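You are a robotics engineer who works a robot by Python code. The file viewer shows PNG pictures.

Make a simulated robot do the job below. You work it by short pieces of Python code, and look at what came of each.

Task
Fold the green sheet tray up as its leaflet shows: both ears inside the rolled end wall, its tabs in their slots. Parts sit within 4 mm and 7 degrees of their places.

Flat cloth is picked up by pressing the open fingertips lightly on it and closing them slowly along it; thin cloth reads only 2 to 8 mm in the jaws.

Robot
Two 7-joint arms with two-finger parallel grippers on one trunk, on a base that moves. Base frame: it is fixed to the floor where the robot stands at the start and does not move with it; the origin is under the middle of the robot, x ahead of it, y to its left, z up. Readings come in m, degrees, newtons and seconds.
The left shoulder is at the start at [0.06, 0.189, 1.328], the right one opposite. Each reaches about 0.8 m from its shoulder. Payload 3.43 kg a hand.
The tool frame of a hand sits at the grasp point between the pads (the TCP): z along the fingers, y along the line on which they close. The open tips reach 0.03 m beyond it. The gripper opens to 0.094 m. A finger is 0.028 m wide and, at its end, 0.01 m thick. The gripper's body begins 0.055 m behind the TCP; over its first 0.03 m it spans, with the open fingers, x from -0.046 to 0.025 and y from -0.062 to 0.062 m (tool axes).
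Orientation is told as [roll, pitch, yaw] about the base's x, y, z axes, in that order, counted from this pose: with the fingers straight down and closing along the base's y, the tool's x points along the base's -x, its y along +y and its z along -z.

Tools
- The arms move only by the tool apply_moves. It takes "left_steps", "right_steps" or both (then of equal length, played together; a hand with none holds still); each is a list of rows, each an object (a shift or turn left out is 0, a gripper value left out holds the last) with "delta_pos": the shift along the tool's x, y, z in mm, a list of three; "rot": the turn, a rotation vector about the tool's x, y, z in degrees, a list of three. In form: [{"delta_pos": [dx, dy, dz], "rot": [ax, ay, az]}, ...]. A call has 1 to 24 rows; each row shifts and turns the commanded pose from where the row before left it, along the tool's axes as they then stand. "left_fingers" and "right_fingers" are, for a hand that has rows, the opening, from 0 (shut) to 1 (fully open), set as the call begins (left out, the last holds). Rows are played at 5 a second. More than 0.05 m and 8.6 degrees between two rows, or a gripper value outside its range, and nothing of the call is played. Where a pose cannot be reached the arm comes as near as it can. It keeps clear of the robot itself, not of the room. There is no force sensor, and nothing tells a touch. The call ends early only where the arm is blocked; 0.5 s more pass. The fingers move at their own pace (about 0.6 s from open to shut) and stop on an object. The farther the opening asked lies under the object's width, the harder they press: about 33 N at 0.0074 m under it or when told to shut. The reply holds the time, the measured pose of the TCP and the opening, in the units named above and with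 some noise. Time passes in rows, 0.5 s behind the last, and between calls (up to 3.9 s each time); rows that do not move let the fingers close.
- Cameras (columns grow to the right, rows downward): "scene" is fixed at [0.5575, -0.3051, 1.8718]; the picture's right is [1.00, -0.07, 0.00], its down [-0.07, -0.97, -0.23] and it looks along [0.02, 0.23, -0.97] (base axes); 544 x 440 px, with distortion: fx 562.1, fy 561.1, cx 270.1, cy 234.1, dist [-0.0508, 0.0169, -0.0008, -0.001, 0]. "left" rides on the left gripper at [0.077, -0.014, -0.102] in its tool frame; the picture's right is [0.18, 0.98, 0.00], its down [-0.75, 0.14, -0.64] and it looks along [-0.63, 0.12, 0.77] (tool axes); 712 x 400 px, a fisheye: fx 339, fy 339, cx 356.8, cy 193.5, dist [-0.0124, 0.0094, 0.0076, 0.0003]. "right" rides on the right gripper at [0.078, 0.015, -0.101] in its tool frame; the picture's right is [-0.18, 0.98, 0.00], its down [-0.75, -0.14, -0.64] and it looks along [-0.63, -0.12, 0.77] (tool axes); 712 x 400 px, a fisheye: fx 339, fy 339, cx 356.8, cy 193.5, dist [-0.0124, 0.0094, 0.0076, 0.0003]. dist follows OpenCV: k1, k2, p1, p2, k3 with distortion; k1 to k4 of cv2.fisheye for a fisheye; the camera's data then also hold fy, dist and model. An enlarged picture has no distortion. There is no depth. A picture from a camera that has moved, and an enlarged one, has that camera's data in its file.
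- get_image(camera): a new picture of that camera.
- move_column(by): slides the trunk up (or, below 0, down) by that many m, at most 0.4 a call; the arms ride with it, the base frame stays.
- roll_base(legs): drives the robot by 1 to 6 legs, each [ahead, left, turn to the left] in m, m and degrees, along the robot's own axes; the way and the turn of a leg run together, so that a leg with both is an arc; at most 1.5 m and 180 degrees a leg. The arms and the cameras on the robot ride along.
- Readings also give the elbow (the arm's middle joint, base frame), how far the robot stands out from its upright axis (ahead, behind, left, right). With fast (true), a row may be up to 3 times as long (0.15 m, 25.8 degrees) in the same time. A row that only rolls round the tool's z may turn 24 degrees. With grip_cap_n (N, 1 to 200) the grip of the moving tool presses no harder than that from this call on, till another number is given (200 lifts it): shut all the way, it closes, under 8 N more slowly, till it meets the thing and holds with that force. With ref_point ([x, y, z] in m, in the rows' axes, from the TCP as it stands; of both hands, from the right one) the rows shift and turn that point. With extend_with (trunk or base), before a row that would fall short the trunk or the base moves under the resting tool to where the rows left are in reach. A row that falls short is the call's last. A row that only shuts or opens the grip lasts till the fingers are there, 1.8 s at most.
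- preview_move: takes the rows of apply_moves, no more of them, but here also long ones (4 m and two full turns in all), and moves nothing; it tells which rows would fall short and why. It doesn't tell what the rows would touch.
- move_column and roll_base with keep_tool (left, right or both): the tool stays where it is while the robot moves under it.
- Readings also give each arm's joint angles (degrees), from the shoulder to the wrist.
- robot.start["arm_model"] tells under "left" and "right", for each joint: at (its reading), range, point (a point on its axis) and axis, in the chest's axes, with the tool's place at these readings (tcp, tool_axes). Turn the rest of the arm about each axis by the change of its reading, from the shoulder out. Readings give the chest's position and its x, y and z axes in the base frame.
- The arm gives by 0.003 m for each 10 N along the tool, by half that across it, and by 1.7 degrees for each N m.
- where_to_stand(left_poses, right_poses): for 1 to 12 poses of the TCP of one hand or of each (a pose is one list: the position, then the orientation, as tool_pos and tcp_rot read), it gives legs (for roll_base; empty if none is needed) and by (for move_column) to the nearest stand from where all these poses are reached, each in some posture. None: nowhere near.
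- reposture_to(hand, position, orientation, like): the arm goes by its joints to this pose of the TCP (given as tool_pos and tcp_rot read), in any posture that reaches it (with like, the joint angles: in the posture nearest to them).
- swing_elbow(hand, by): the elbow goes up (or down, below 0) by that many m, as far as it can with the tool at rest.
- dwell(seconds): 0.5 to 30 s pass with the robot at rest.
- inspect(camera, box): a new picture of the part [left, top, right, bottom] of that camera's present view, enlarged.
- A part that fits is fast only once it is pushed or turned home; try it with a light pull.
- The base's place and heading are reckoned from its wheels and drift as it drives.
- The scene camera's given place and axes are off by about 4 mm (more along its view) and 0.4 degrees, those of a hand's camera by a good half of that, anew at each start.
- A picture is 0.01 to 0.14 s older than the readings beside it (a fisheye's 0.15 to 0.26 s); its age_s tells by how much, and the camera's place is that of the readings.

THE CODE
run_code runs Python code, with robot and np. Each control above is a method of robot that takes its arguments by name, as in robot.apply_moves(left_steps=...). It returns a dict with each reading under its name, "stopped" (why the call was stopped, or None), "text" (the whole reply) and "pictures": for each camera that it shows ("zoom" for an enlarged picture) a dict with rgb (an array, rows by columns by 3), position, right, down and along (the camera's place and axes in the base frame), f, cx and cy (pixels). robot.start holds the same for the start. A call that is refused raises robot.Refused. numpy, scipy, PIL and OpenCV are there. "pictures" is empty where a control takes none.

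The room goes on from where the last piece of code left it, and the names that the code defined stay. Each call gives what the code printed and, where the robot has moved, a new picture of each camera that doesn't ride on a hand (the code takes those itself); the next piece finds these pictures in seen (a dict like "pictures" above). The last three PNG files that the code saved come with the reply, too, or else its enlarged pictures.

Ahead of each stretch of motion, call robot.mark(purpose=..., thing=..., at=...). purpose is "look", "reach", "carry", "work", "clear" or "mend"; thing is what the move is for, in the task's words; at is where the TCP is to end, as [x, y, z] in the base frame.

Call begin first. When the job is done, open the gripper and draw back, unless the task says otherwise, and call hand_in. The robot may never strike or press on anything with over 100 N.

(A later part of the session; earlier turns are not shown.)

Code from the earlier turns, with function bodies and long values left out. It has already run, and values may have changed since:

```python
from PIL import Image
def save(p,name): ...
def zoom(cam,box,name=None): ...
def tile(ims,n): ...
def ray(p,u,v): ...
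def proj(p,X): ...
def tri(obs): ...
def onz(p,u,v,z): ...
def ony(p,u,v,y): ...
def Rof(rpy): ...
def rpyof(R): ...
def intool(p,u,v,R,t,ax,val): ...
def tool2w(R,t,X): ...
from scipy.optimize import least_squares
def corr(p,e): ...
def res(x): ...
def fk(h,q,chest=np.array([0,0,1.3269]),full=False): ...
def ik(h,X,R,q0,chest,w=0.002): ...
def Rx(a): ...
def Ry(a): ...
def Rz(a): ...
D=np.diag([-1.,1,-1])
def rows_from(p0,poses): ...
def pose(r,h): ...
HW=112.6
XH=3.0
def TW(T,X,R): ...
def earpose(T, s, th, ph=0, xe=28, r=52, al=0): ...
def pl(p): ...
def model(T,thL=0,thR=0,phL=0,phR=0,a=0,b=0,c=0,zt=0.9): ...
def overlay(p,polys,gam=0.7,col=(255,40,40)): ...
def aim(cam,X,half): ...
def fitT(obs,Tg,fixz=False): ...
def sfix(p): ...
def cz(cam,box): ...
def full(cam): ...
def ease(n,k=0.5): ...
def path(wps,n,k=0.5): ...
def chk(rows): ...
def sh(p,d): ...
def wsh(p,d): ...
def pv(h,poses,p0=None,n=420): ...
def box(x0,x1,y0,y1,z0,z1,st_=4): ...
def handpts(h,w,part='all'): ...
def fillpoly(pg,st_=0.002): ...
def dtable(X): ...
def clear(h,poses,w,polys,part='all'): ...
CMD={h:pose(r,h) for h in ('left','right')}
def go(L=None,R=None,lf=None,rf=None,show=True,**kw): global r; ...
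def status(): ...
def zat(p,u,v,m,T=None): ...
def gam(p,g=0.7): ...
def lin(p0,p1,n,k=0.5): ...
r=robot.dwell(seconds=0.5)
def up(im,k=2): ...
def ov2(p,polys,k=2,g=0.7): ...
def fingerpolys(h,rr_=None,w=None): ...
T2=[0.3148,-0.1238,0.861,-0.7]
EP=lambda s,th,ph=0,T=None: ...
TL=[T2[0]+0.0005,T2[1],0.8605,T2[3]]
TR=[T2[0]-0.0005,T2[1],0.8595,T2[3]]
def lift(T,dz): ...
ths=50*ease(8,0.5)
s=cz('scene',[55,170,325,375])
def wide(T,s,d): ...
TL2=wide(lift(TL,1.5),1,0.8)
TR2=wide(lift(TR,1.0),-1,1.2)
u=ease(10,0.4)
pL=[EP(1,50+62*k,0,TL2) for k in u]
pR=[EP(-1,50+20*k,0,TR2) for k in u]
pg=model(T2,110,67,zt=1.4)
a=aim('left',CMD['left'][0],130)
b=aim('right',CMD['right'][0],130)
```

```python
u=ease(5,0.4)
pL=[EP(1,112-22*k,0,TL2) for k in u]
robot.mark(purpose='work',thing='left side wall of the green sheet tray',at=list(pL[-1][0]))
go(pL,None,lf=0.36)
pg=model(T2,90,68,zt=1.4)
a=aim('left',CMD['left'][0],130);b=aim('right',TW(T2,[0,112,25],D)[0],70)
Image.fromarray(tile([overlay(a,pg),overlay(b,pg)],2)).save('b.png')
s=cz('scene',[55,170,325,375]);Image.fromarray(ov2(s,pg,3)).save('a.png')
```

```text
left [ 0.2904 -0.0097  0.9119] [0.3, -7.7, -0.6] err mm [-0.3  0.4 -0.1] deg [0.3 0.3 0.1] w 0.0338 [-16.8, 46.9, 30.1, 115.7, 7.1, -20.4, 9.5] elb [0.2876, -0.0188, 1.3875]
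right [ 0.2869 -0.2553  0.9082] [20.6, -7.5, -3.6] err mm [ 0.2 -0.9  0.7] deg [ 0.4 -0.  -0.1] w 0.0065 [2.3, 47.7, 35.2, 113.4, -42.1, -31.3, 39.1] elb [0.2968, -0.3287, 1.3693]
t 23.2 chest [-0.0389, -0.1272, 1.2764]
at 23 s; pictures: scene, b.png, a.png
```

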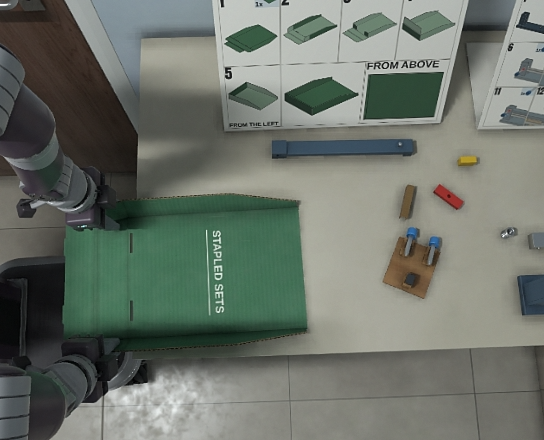

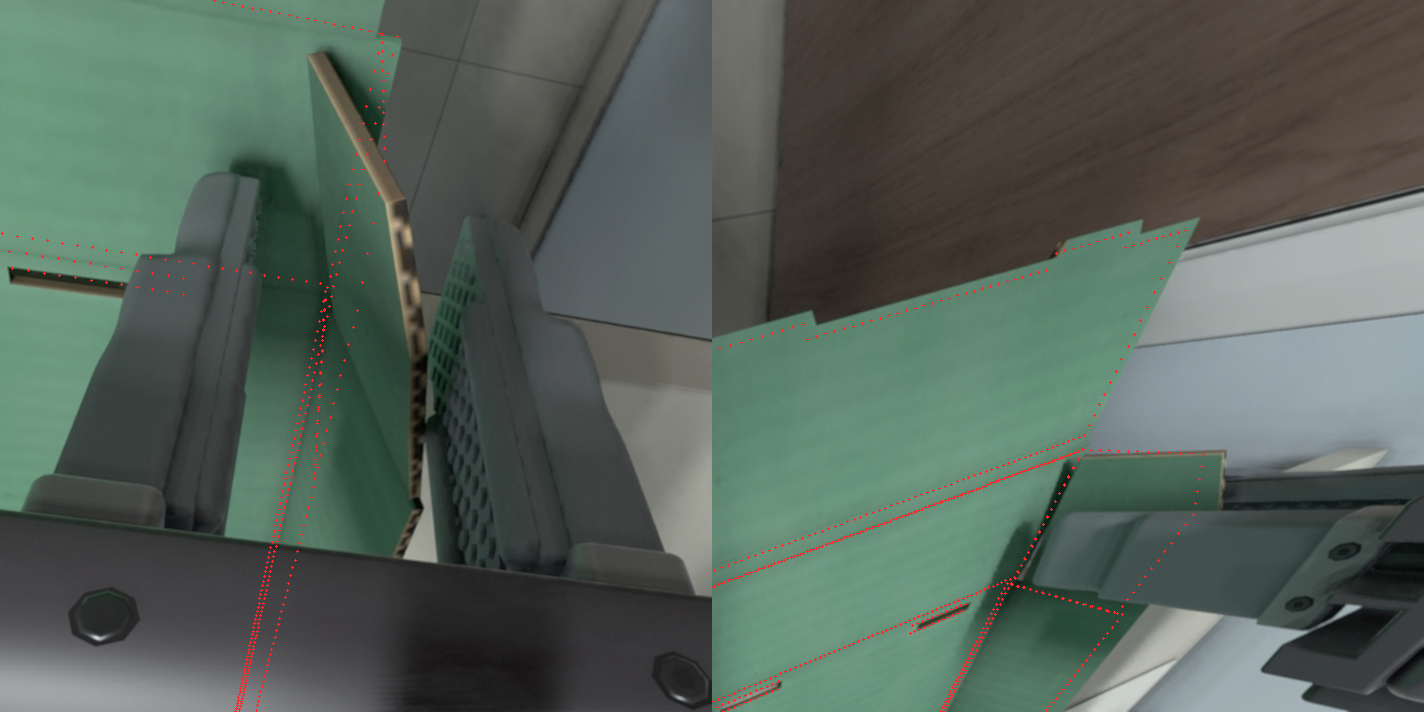

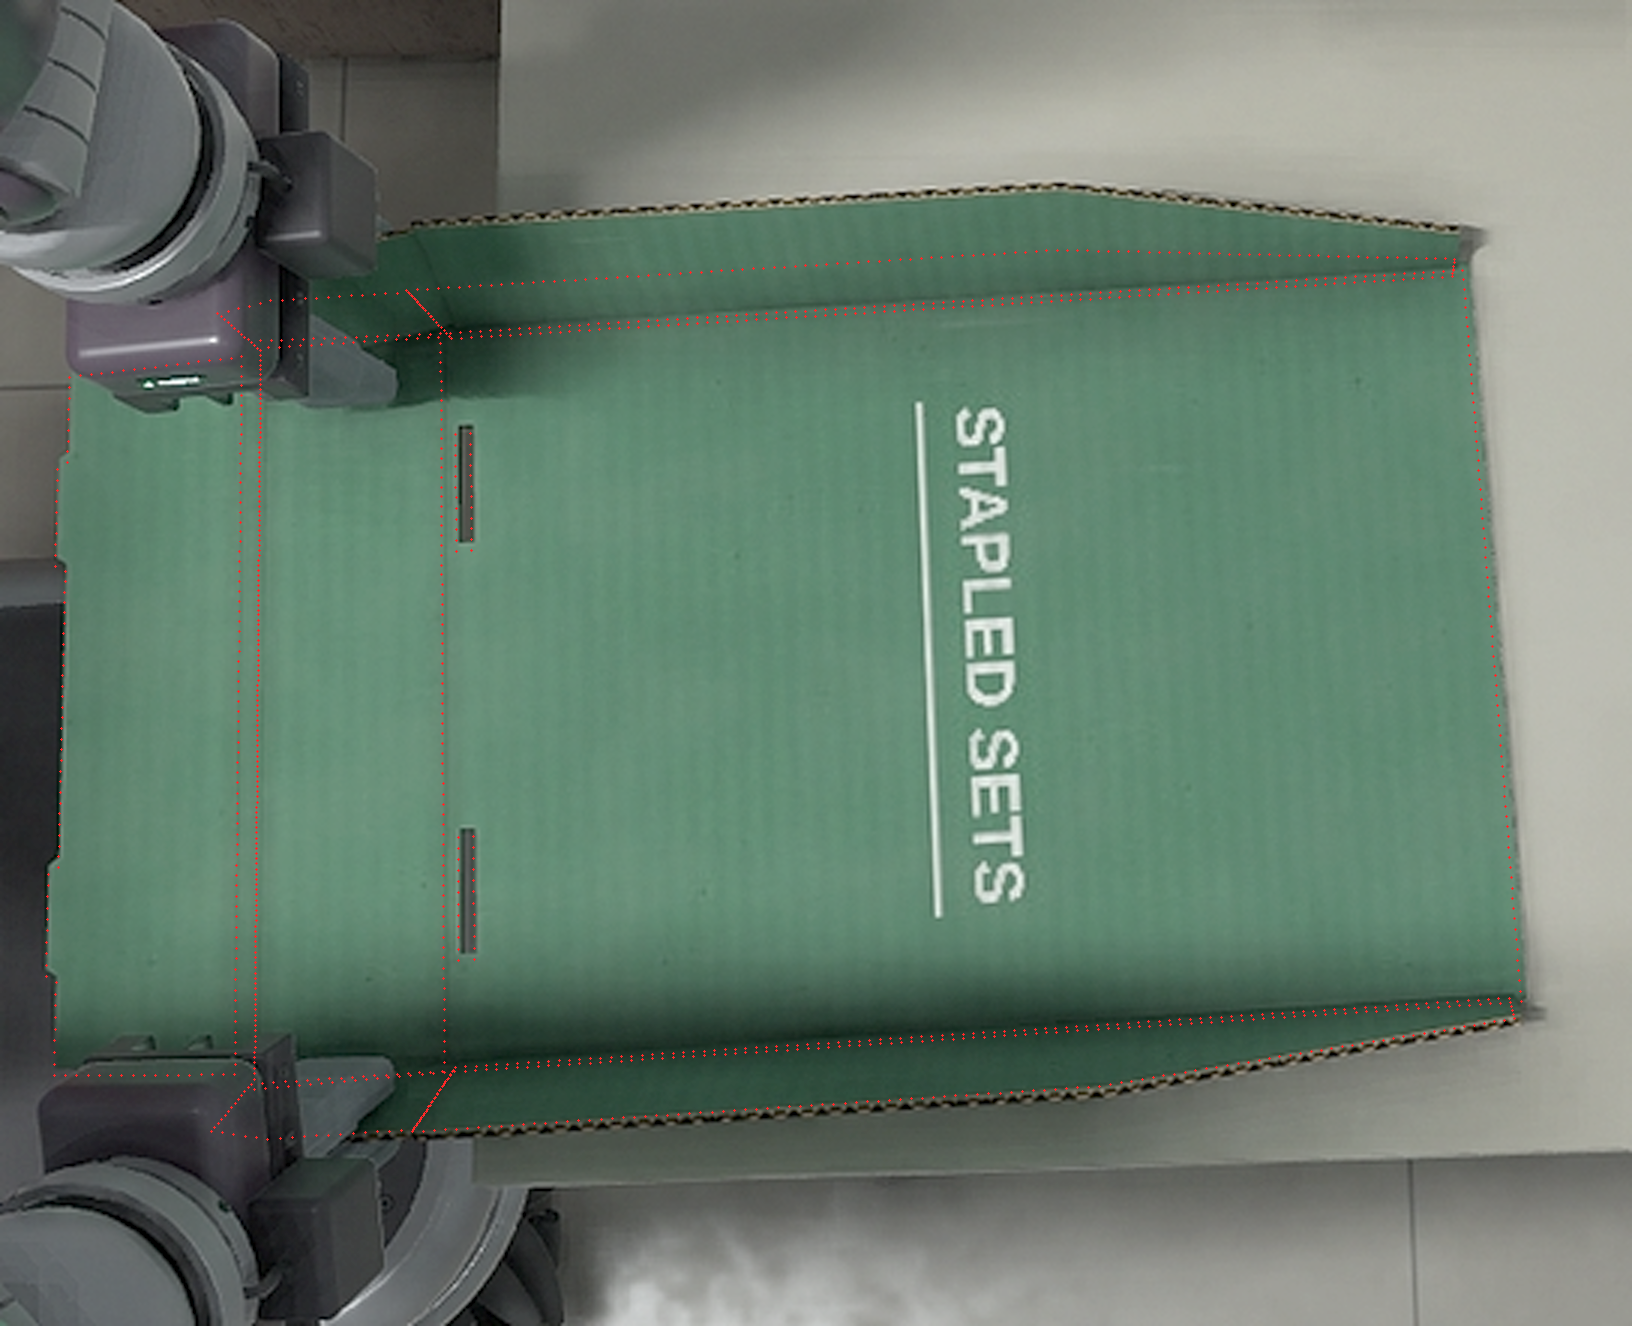

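```python
T3=[0.3153,-0.1222,0.8607,-0.7]
def fork(T,s,th,w,x=45,r_=40,pitch=0):
    t=np.radians(th);u=-r_*np.cos(t)-1.4*np.sin(t);h=r_*np.sin(t)-1.4*np.cos(t)
    R=Ry(-pitch)@D; tip=np.array([x,s*(HW-u-w/2),h])
    return TW(T,tip-R[:,2]*30,R)
f0=TW(T3,[45,HW+19,33+30],D)
mid=TW(T3,[-5,HW+16,28+30],Ry(-5)@D)
pL=path([CMD['left'],mid,f0],6,0.5)
robot.mark(purpose='reach',thing='left side wall of the green sheet tray',at=list(f0[0]))
go(pL,None)
def look(pg,hands=('left','right'),box=[55,170,325,375],half=130,X=None):
    ims=[overlay(aim(h,CMD[h][0] if X is None else X,half),pg) for h in hands]
    if ims: Image.fromarray(tile(ims,2)).save('b.png')
    global s
    s=cz('scene',box);Image.fromarray(ov2(s,pg,2)).save('a.png')
look(model(T3,58,68,zt=1.4),hands=('left',))
```

```text
left [0.3602 0.0066 0.9231] [-0.1, 0.2, -0.8] err mm [-1.7 -2.2 -0.6] deg [-0.1  0.2 -0.1] w 0.0338 [-8.9, 56.0, 10.7, 109.4, 2.3, 4.0, 5.9] elb [0.309, 0.0178, 1.3967]
right [ 0.2867 -0.2552  0.909 ] [20.8, -8.1, -3.9] err mm [-0.  -0.8  1.5] deg [ 0.6 -0.6 -0.4] w 0.0065 [2.4, 47.3, 35.7, 113.4, -41.3, -32.0, 38.2] elb [0.2968, -0.3287, 1.3693]
t 24.9 chest [-0.0385, -0.1274, 1.2764]
at 25 s; pictures: scene, b.png, a.png
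```

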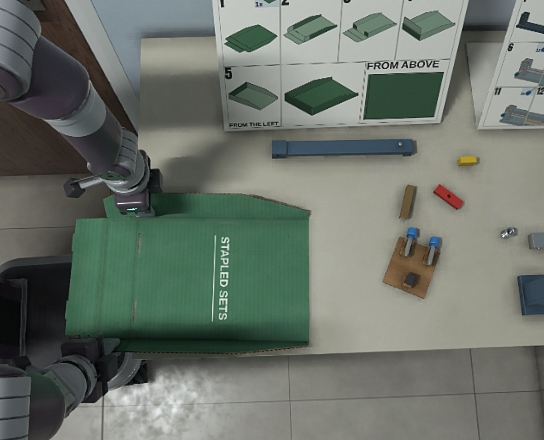

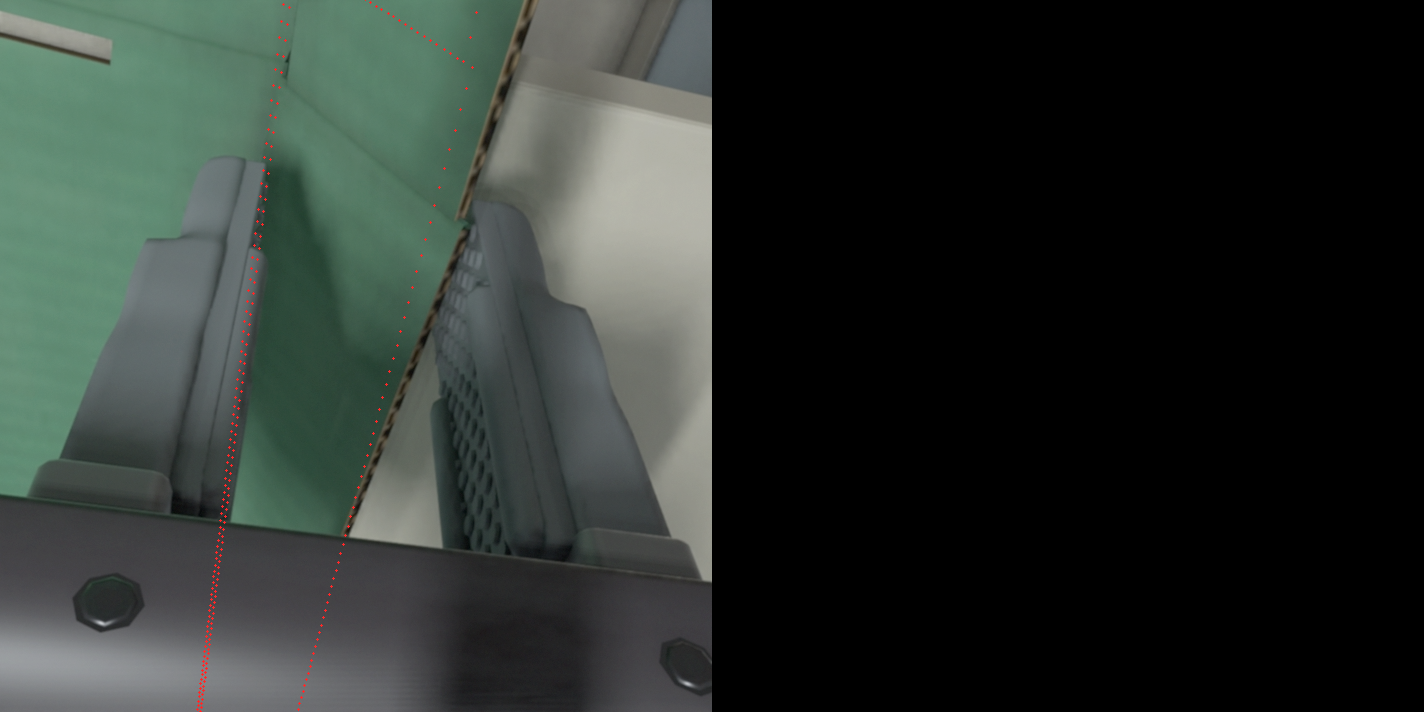

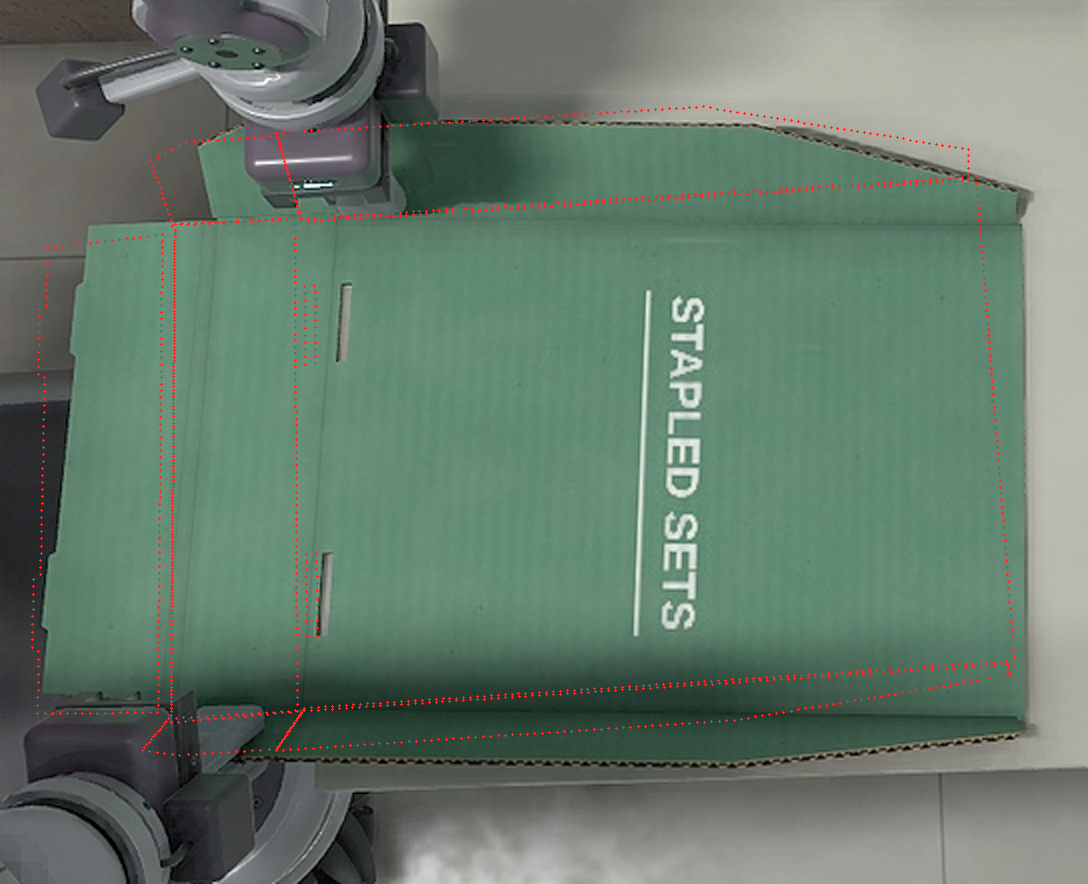

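```python
def d2(p,k=2):
    q=dict(p);q['f']=p['f']*k;q['cx']=(p['cx']+.5)*k-.5;q['cy']=(p['cy']+.5)*k-.5;return q
def wallpt(s_,th,x,r_,n=0): return Rx(s_*th)@np.array([x,s_*r_,n])+[0,s_*HW,0]
def earpt(s_,th,ph,xe,r_,n=0): return Rx(s_*th)@(Ry(ph)@np.array([-xe,s_*r_,n])+[XH,0,0])+[0,s_*HW,0]
def fitT(obs,Tg,fixz=True):
    def f(x):
        T=[x[0],x[1],Tg[2] if fixz else x[2],x[3]]
        return np.r_[np.concatenate([proj(p,TW(T,[m[0],m[1],m[2] if len(m)>2 else 1.4],D)[0])[0]-[u,v] for p,u,v,m in obs]),(x[2]-Tg[2])*1]
    s_=least_squares(f,Tg,x_scale=[.001,.001,.001,.2]); print('res',s_.fun.round(1)); return [float(v) for v in s_.x]
def fitang(fn,p,u,v,g):
    s_=least_squares(lambda x:proj(p,fn(*x))[0]-[u,v],g);return s_.x.round(1),s_.fun.round(1)
q=d2(s)
T4=fitT([(q,342,284,[4.4,80.2]),(q,337,361,[4.4,43.6]),(q,322,553,[4.4,-43.6]),(q,317,635,[4.4,-80.2]),(q,89,226,[-114.2,106.1]),(q,1021,226,[317.5,112.6]),(q,1026,716,[317.5,-112.6])],T3);print(T4)
print('L wall',fitang(lambda t:TW(T4,wallpt(1,t,194.5,54),D)[0],q,762,126,[55]))
print('R wall',fitang(lambda t:TW(T4,wallpt(-1,t,194.5,54),D)[0],q,738,766,[65]))
a=aim('left',TW(T4,wallpt(1,55,25,54),D)[0],55)
Image.fromarray(overlay(a,model(T4,55,68,zt=1.4))).save('b.png')
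X,R=pose(r,'left');print('TCP in tray',Rz(T4[3]).T@(X-T4[:3])*1000)
```

```text
res [-0.1 -0.  -0.4  0.8  1.5 -0.5  0.8 -0.1  1.   0.8 -0.  -2.1 -2.6  1.3  0. ]
[0.32641493543248157, -0.12196524615789364, 0.8607, -5.087177561666019]
L wall (array([51.9]), array([-8.6, -0.7]))
R wall (array([63.9]), array([-1.1,  0. ]))
TCP in tray [ 22.2519 131.0546  62.4   ]
at 25 s; pictures: b.png
```

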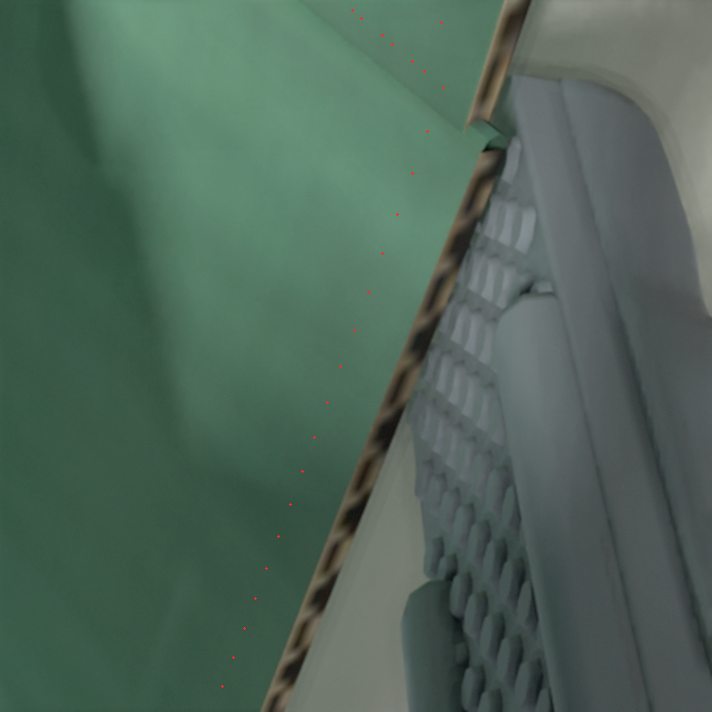

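```python
def fork(T,s_,th,w,x=24,r_=41,pitch=0,gap=0):
    t=np.radians(th);u=-(r_ if th>90 else 54)*np.cos(t)-1.4*np.sin(t)-gap;h=r_*np.sin(t)-1.4*np.cos(t)
    R=Ry(-pitch)@D; tip=np.array([x,s_*(HW-u-w/2),h])
    return TW(T,tip-R[:,2]*30,R)
ths=52+93*ease(10,0.4)
pL=[fork(T4,1,t,34) for t in ths]
robot.mark(purpose='work',thing='left side wall of the green sheet tray',at=list(pL[-1][0]))
go(pL,None)
look(model(T4,145,64,zt=1.4),X=TW(T4,[10,90,20],D)[0],half=110)
```

```text
left [ 0.356  -0.0606  0.919 ] [0.6, 0.1, -5.2] err mm [0.1 0.9 3.6] deg [ 0.6  0.  -0.1] w 0.0349 [-20.3, 57.6, 10.2, 106.0, -4.3, 6.5, 19.2] elb [0.2953, -0.039, 1.3934]
right [ 0.2867 -0.2564  0.9094] [20.3, -7.7, -3.8] err mm [-0.  -2.   1.9] deg [ 0.1 -0.2 -0.3] w 0.0064 [2.2, 47.4, 35.6, 113.3, -41.1, -31.5, 38.4] elb [0.2968, -0.3287, 1.3693]
t 27.2 chest [-0.0394, -0.1275, 1.2765]
at 28 s; pictures: scene, b.png, a.png
```

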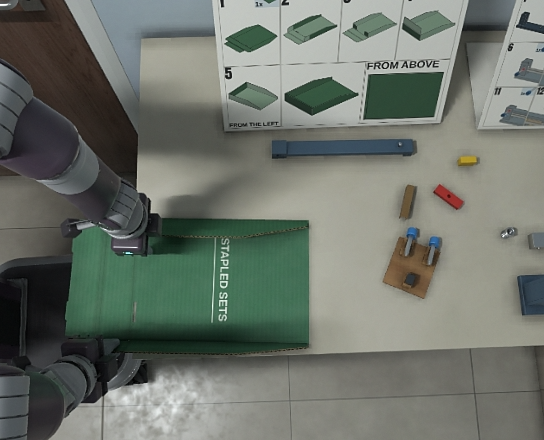

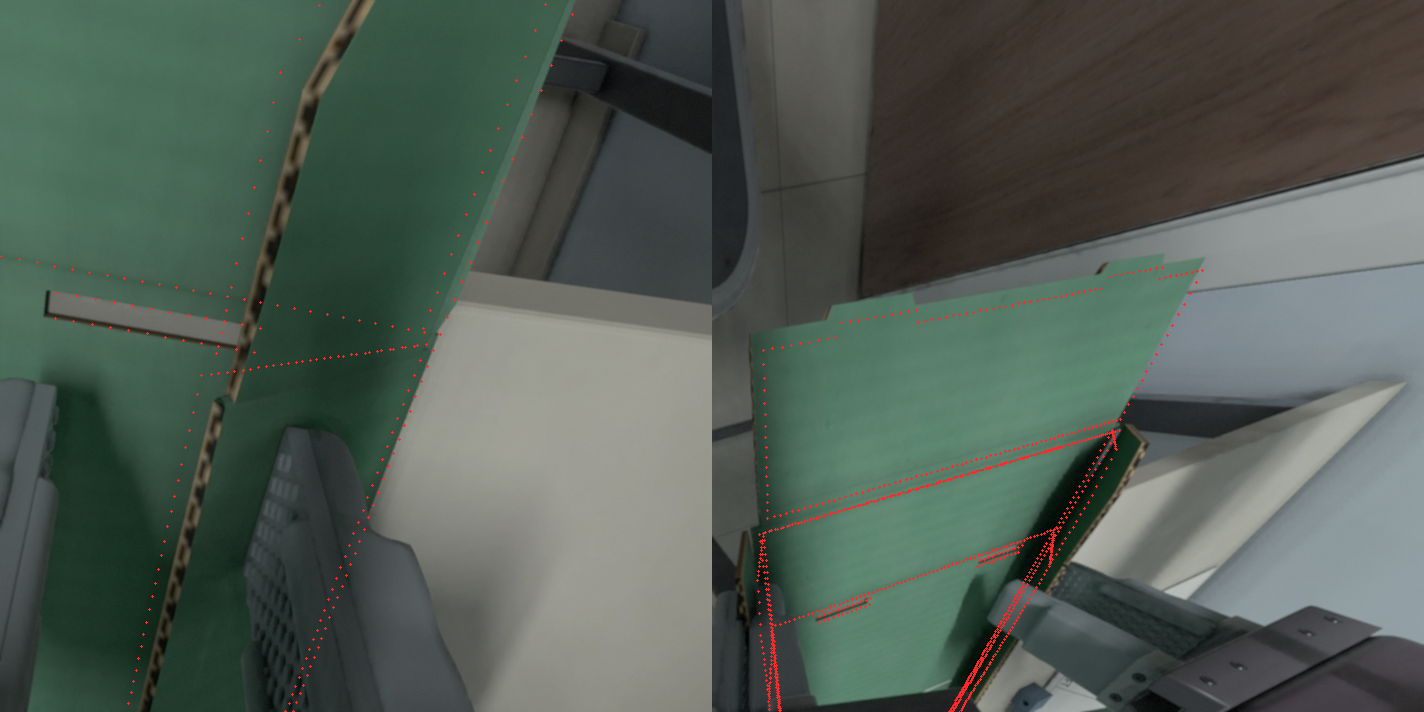

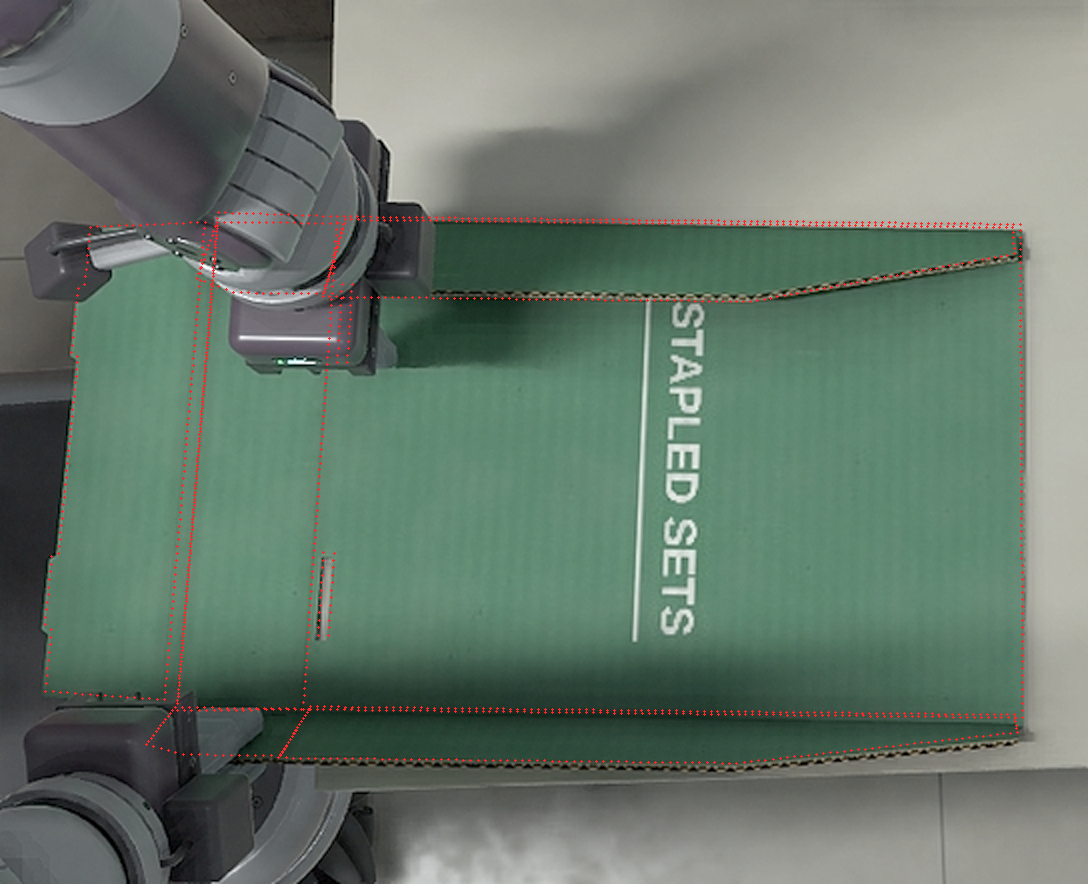

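```python
T4=[T4[0],T4[1]-0.0012,T4[2],-5.3]
ths=145-75*ease(6,0.4)
pL=[fork(T4,1,t,34) for t in ths]
robot.mark(purpose='work',thing='left side wall of the green sheet tray',at=list(pL[-1][0]))
go(pL,None)
look(model(T4,75,64,zt=1.4),hands=('left',),X=TW(T4,[15,120,45],D)[0],half=80)
```

```text
left [ 0.3611 -0.0101  0.9285] [0.0, 0.3, -5.4] err mm [ 0.1  0.4 -0.2] deg [ 0.   0.3 -0.1] w 0.0335 [-12.0, 54.9, 11.3, 108.7, 0.2, 5.2, 6.5] elb [0.3044, 0.0022, 1.4001]
right [ 0.2886 -0.2547  0.9088] [20.4, -7.6, -3.7] err mm [ 1.9 -0.3  1.3] deg [ 0.2 -0.1 -0.2] w 0.0064 [2.3, 47.4, 35.4, 113.5, -41.7, -31.5, 38.6] elb [0.2998, -0.3283, 1.371]
t 30.0 chest [-0.0386, -0.1273, 1.2764]
at 30 s; pictures: scene, b.png, a.png
```

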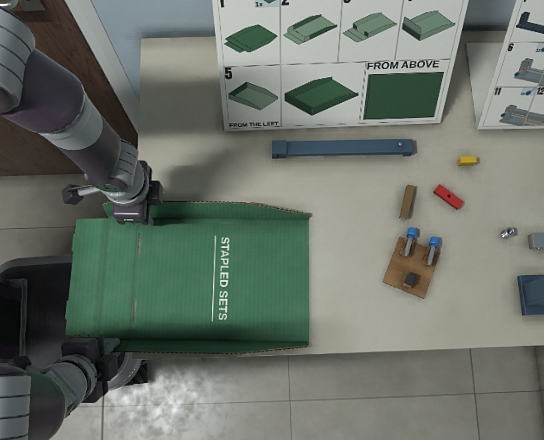

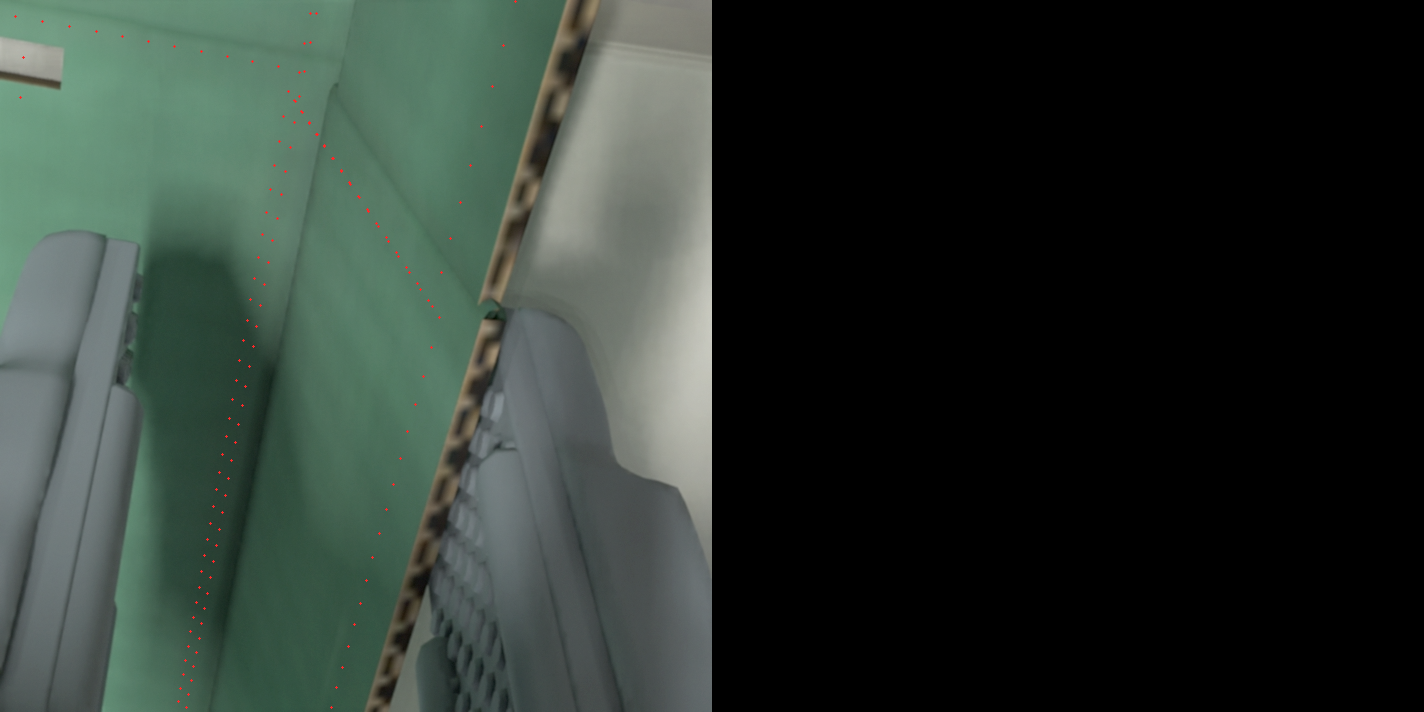

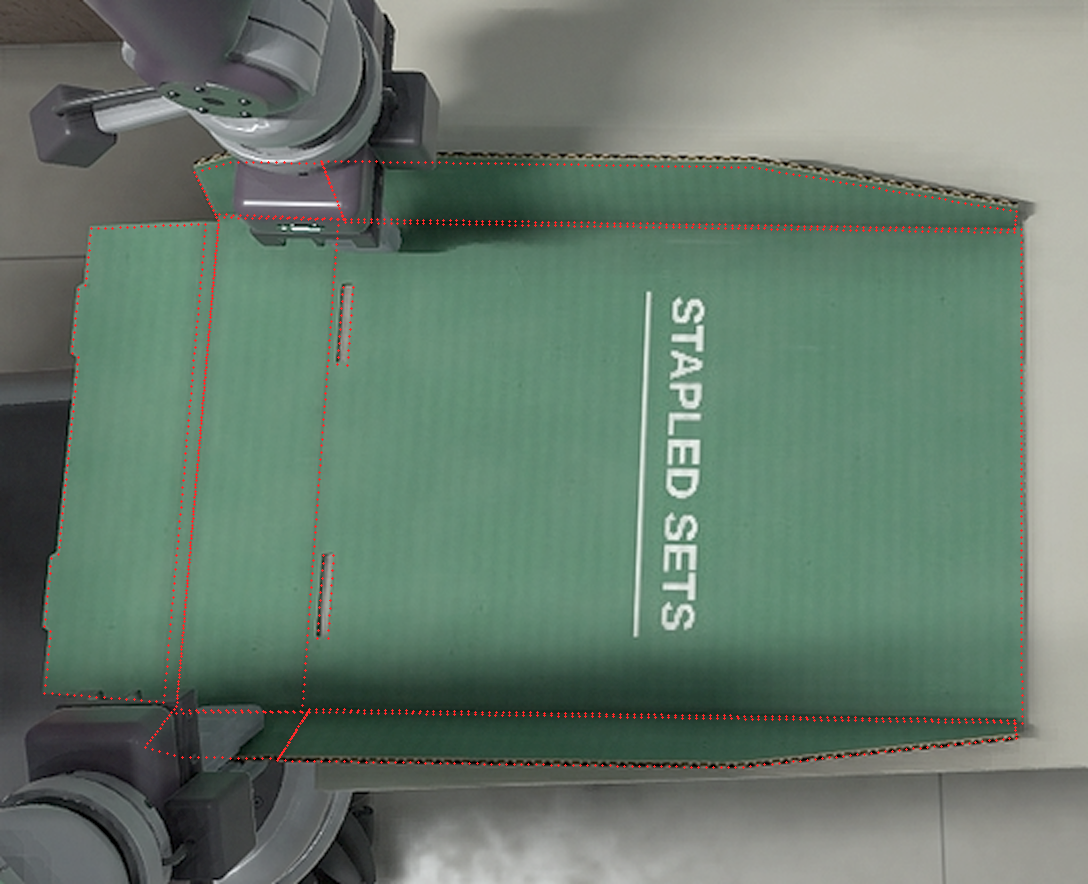

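```python
T4=[0.3268,-0.1210,0.8607,-5.1]
pL=lin(CMD['left'],fork(T4,1,52,34),3)
robot.mark(purpose='work',thing='left side wall of the green sheet tray',at=list(pL[-1][0]))
go(pL,None)
look(model(T4,70,64,zt=1.4),hands=('left',),X=TW(T4,[15,130,45],D)[0],half=80)
```

```text
left [0.3611 0.0065 0.9213] [0.0, 0.3, -5.3] err mm [-1.2  0.2 -0.8] deg [ 0.   0.3 -0.2] w 0.0335 [-9.3, 55.7, 11.8, 108.3, -0.4, 4.4, 4.3] elb [0.3073, 0.0163, 1.3933]
right [ 0.2885 -0.2548  0.9088] [20.6, -7.7, -3.7] err mm [ 1.8 -0.4  1.3] deg [ 0.4 -0.2 -0.2] w 0.0065 [2.3, 47.4, 35.4, 113.5, -41.7, -31.6, 38.6] elb [0.2981, -0.3252, 1.3691]
t 31.1 chest [-0.0386, -0.1274, 1.2764]
at 31 s; pictures: scene, b.png, a.png
```

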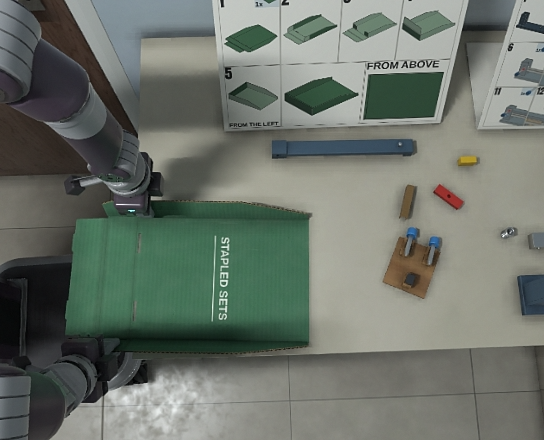

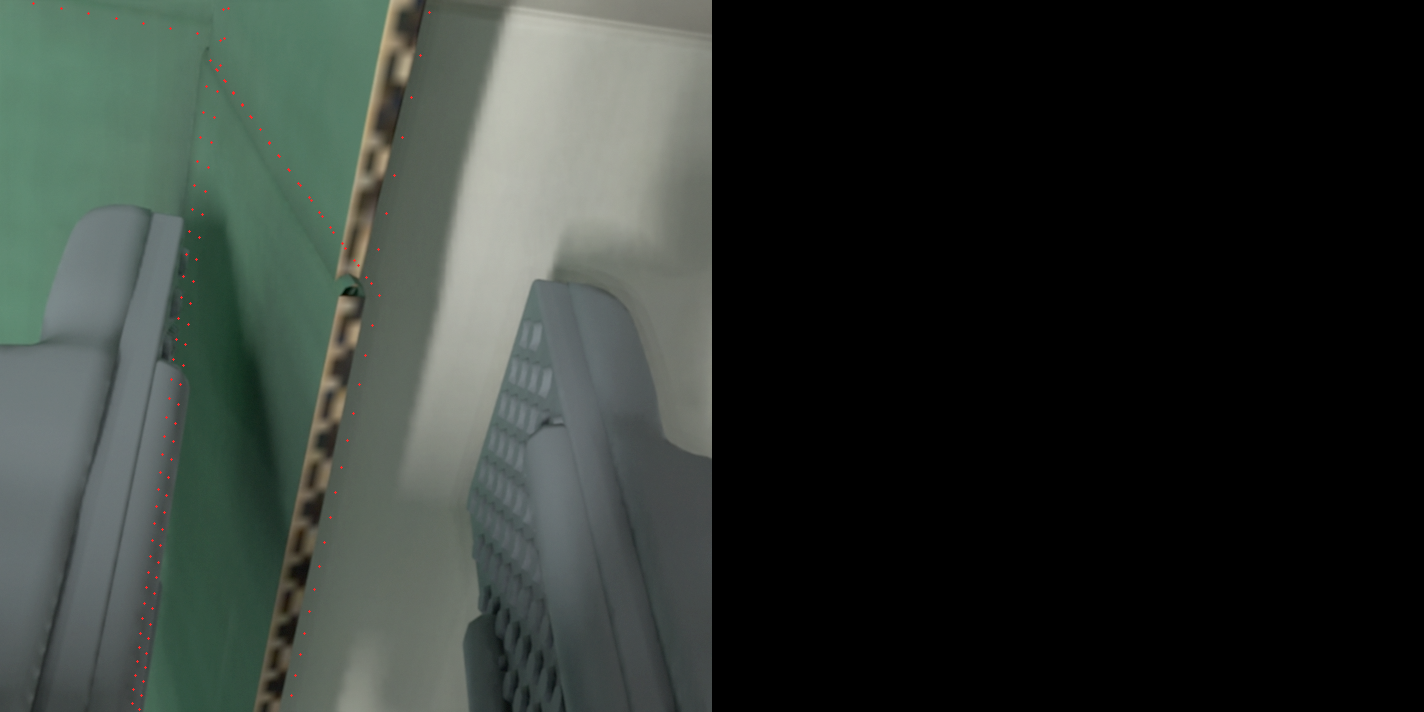

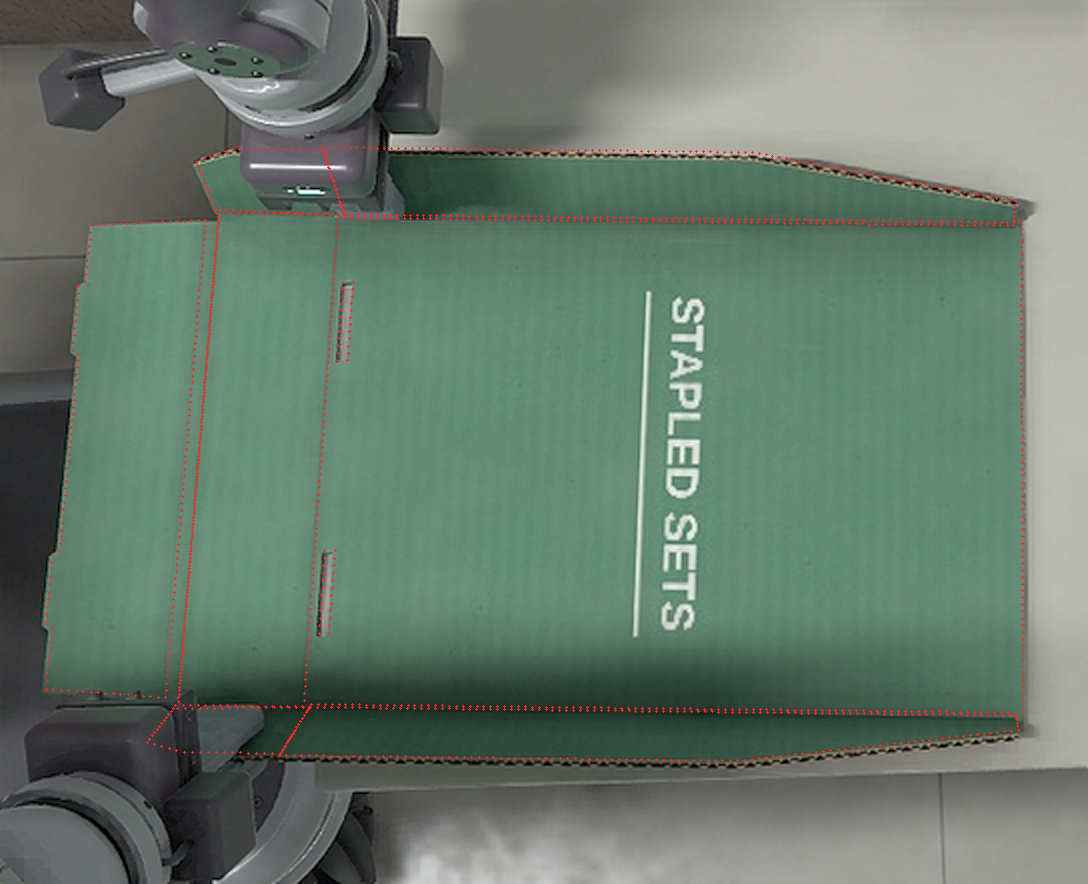

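```python
T4=[0.3266,-0.1217,0.8607,-5.1]
ths=68+(160-68)*ease(9,0.4)
pL=[fork(T4,1,t,34,x=26) for t in ths]
robot.mark(purpose='work',thing='left side wall of the green sheet tray',at=list(fork(T4,1,171,34,x=26)[0]))
go(pL,None)
e=(pose(r,'left')[0]-CMD['left'][0])[2]*1000
if e<6.5:
    go([fork(T4,1,t,34,x=26) for t in (166,171)],None)
look(model(T4,165,64,zt=1.4),X=TW(T4,[10,80,10],D)[0],half=70)
```

```text
left [ 0.3576 -0.0636  0.9144] [1.4, 0.4, -5.3] err mm [-0.   3.1  8.4] deg [ 1.4  0.3 -0.2] w 0.0356 [-21.0, 58.2, 11.1, 103.6, -8.6, 7.7, 24.2] elb [0.2945, -0.0459, 1.3849]
right [ 0.2857 -0.2554  0.9076] [20.3, -7.6, -3.7] err mm [-1.  -1.   0.1] deg [ 0.1 -0.1 -0.2] w 0.0064 [2.1, 47.8, 35.3, 113.1, -41.4, -31.1, 38.8] elb [0.2989, -0.3274, 1.3691]
t 33.3 chest [-0.0411, -0.1266, 1.2762]
at 35 s; pictures: scene, b.png, a.png
```

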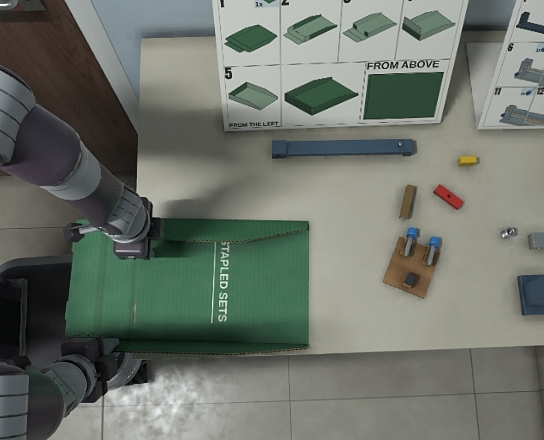

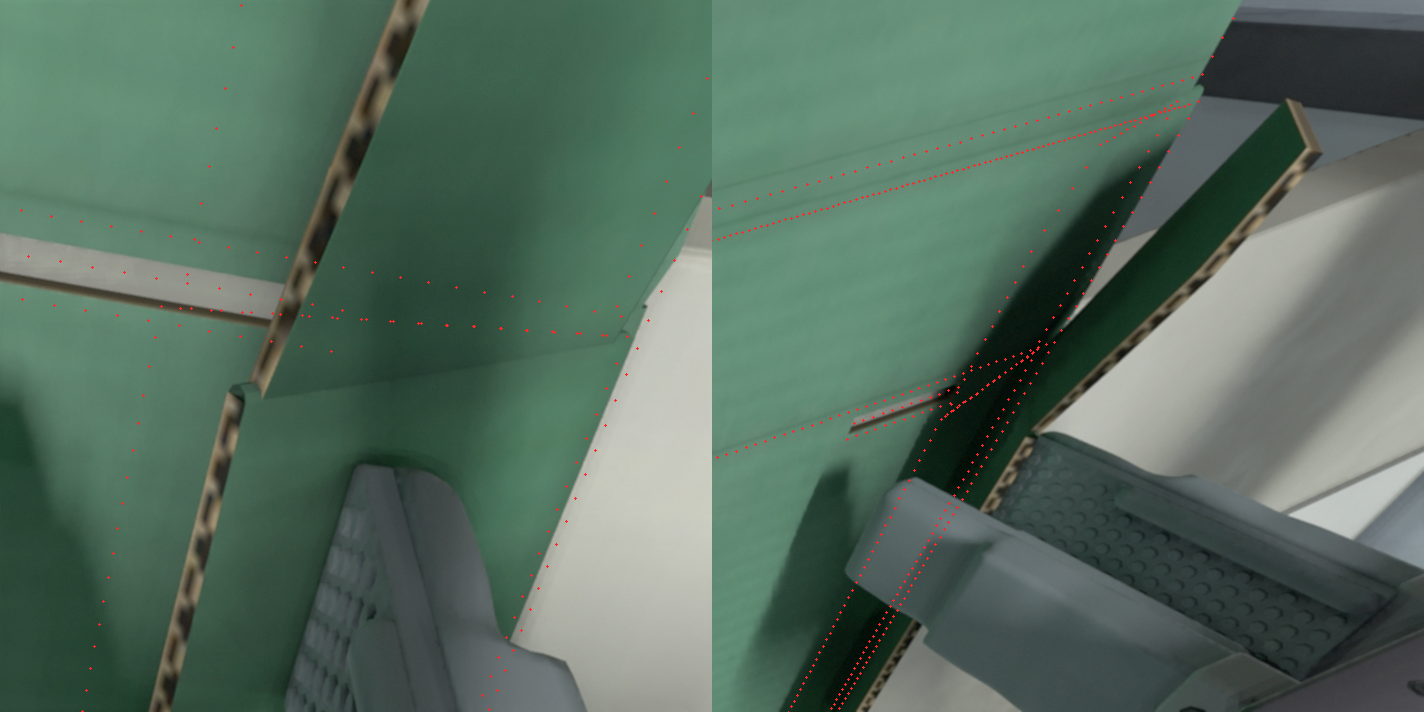

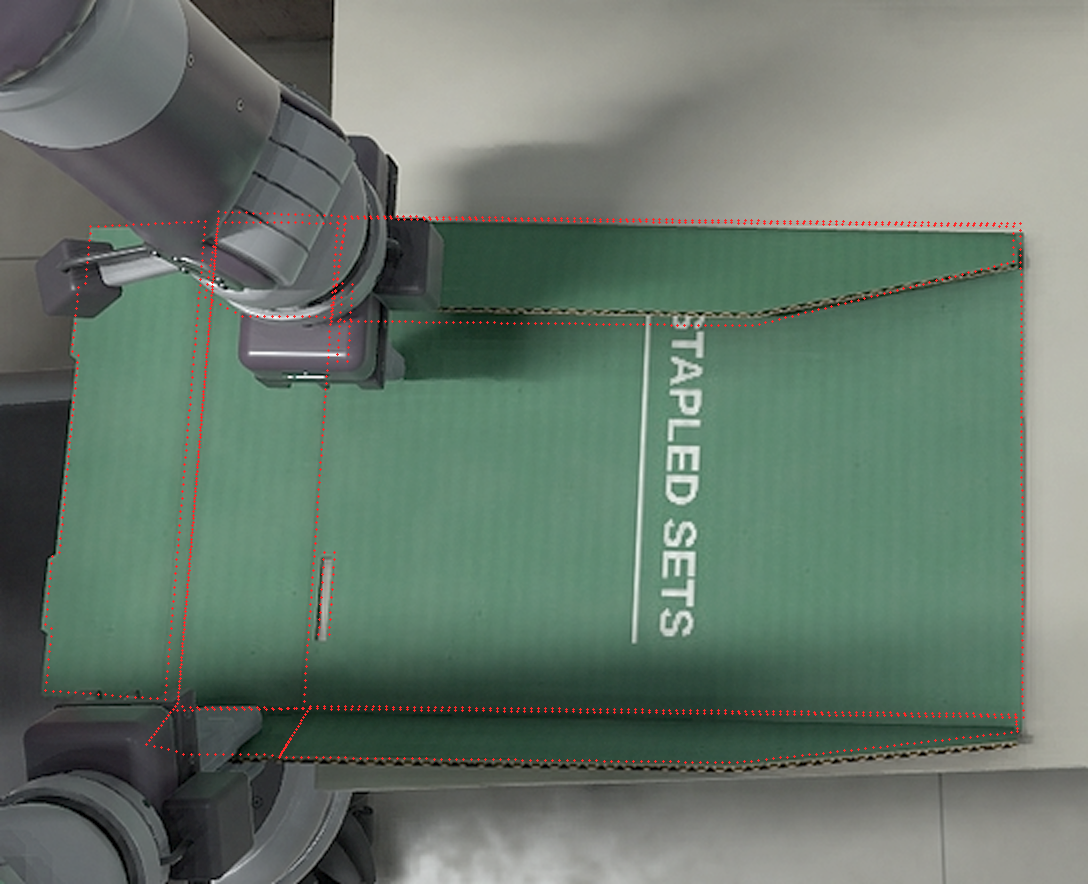

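```python
r=robot.dwell(seconds=3);status()
ths=160-(160-62)*ease(7,0.4)
pL=[fork(T4,1,t,34,x=26) for t in ths]
robot.mark(purpose='work',thing='left side wall of the green sheet tray',at=list(pL[-1][0]))
go(pL,None)
look(model(T4,76,64,zt=1.4),hands=('left',),X=TW(T4,[15,125,45],D)[0],half=80)
```

```text
left [ 0.3592 -0.0677  0.9081] [0.4, 0.1, -5.2] err mm [ 1.6 -1.   2.1] deg [ 0.4  0.1 -0.1] w 0.0341 [-21.0, 59.0, 11.4, 103.2, -2.8, 6.7, 18.6] elb [0.2959, -0.0454, 1.3799]
right [ 0.287  -0.2562  0.9095] [20.2, -7.5, -3.7] err mm [ 0.3 -1.8  2. ] deg [ 0.   0.  -0.2] w 0.0064 [2.2, 47.5, 35.3, 113.4, -41.6, -31.1, 38.8] elb [0.2997, -0.324, 1.3696]
t 40.5 chest [-0.0392, -0.1277, 1.2761]
left [ 0.3637 -0.0025  0.9247] [0.0, 0.4, -5.4] err mm [ 0.3 -0.2 -1.5] deg [ 0.   0.4 -0.3] w 0.0336 [-10.5, 54.7, 12.8, 107.3, 0.3, 5.4, 4.9] elb [0.304, 0.0096, 1.3997]
right [ 0.2869 -0.2563  0.9075] [20.4, -7.6, -3.6] err mm [ 0.2 -1.9  0. ] deg [ 0.2 -0.1 -0.1] w 0.0064 [2.3, 47.5, 35.3, 113.5, -41.9, -31.4, 38.9] elb [0.2975, -0.3313, 1.369]
t 42.2 chest [-0.038, -0.127, 1.2767]
at 42 s; pictures: scene, b.png, a.png
```

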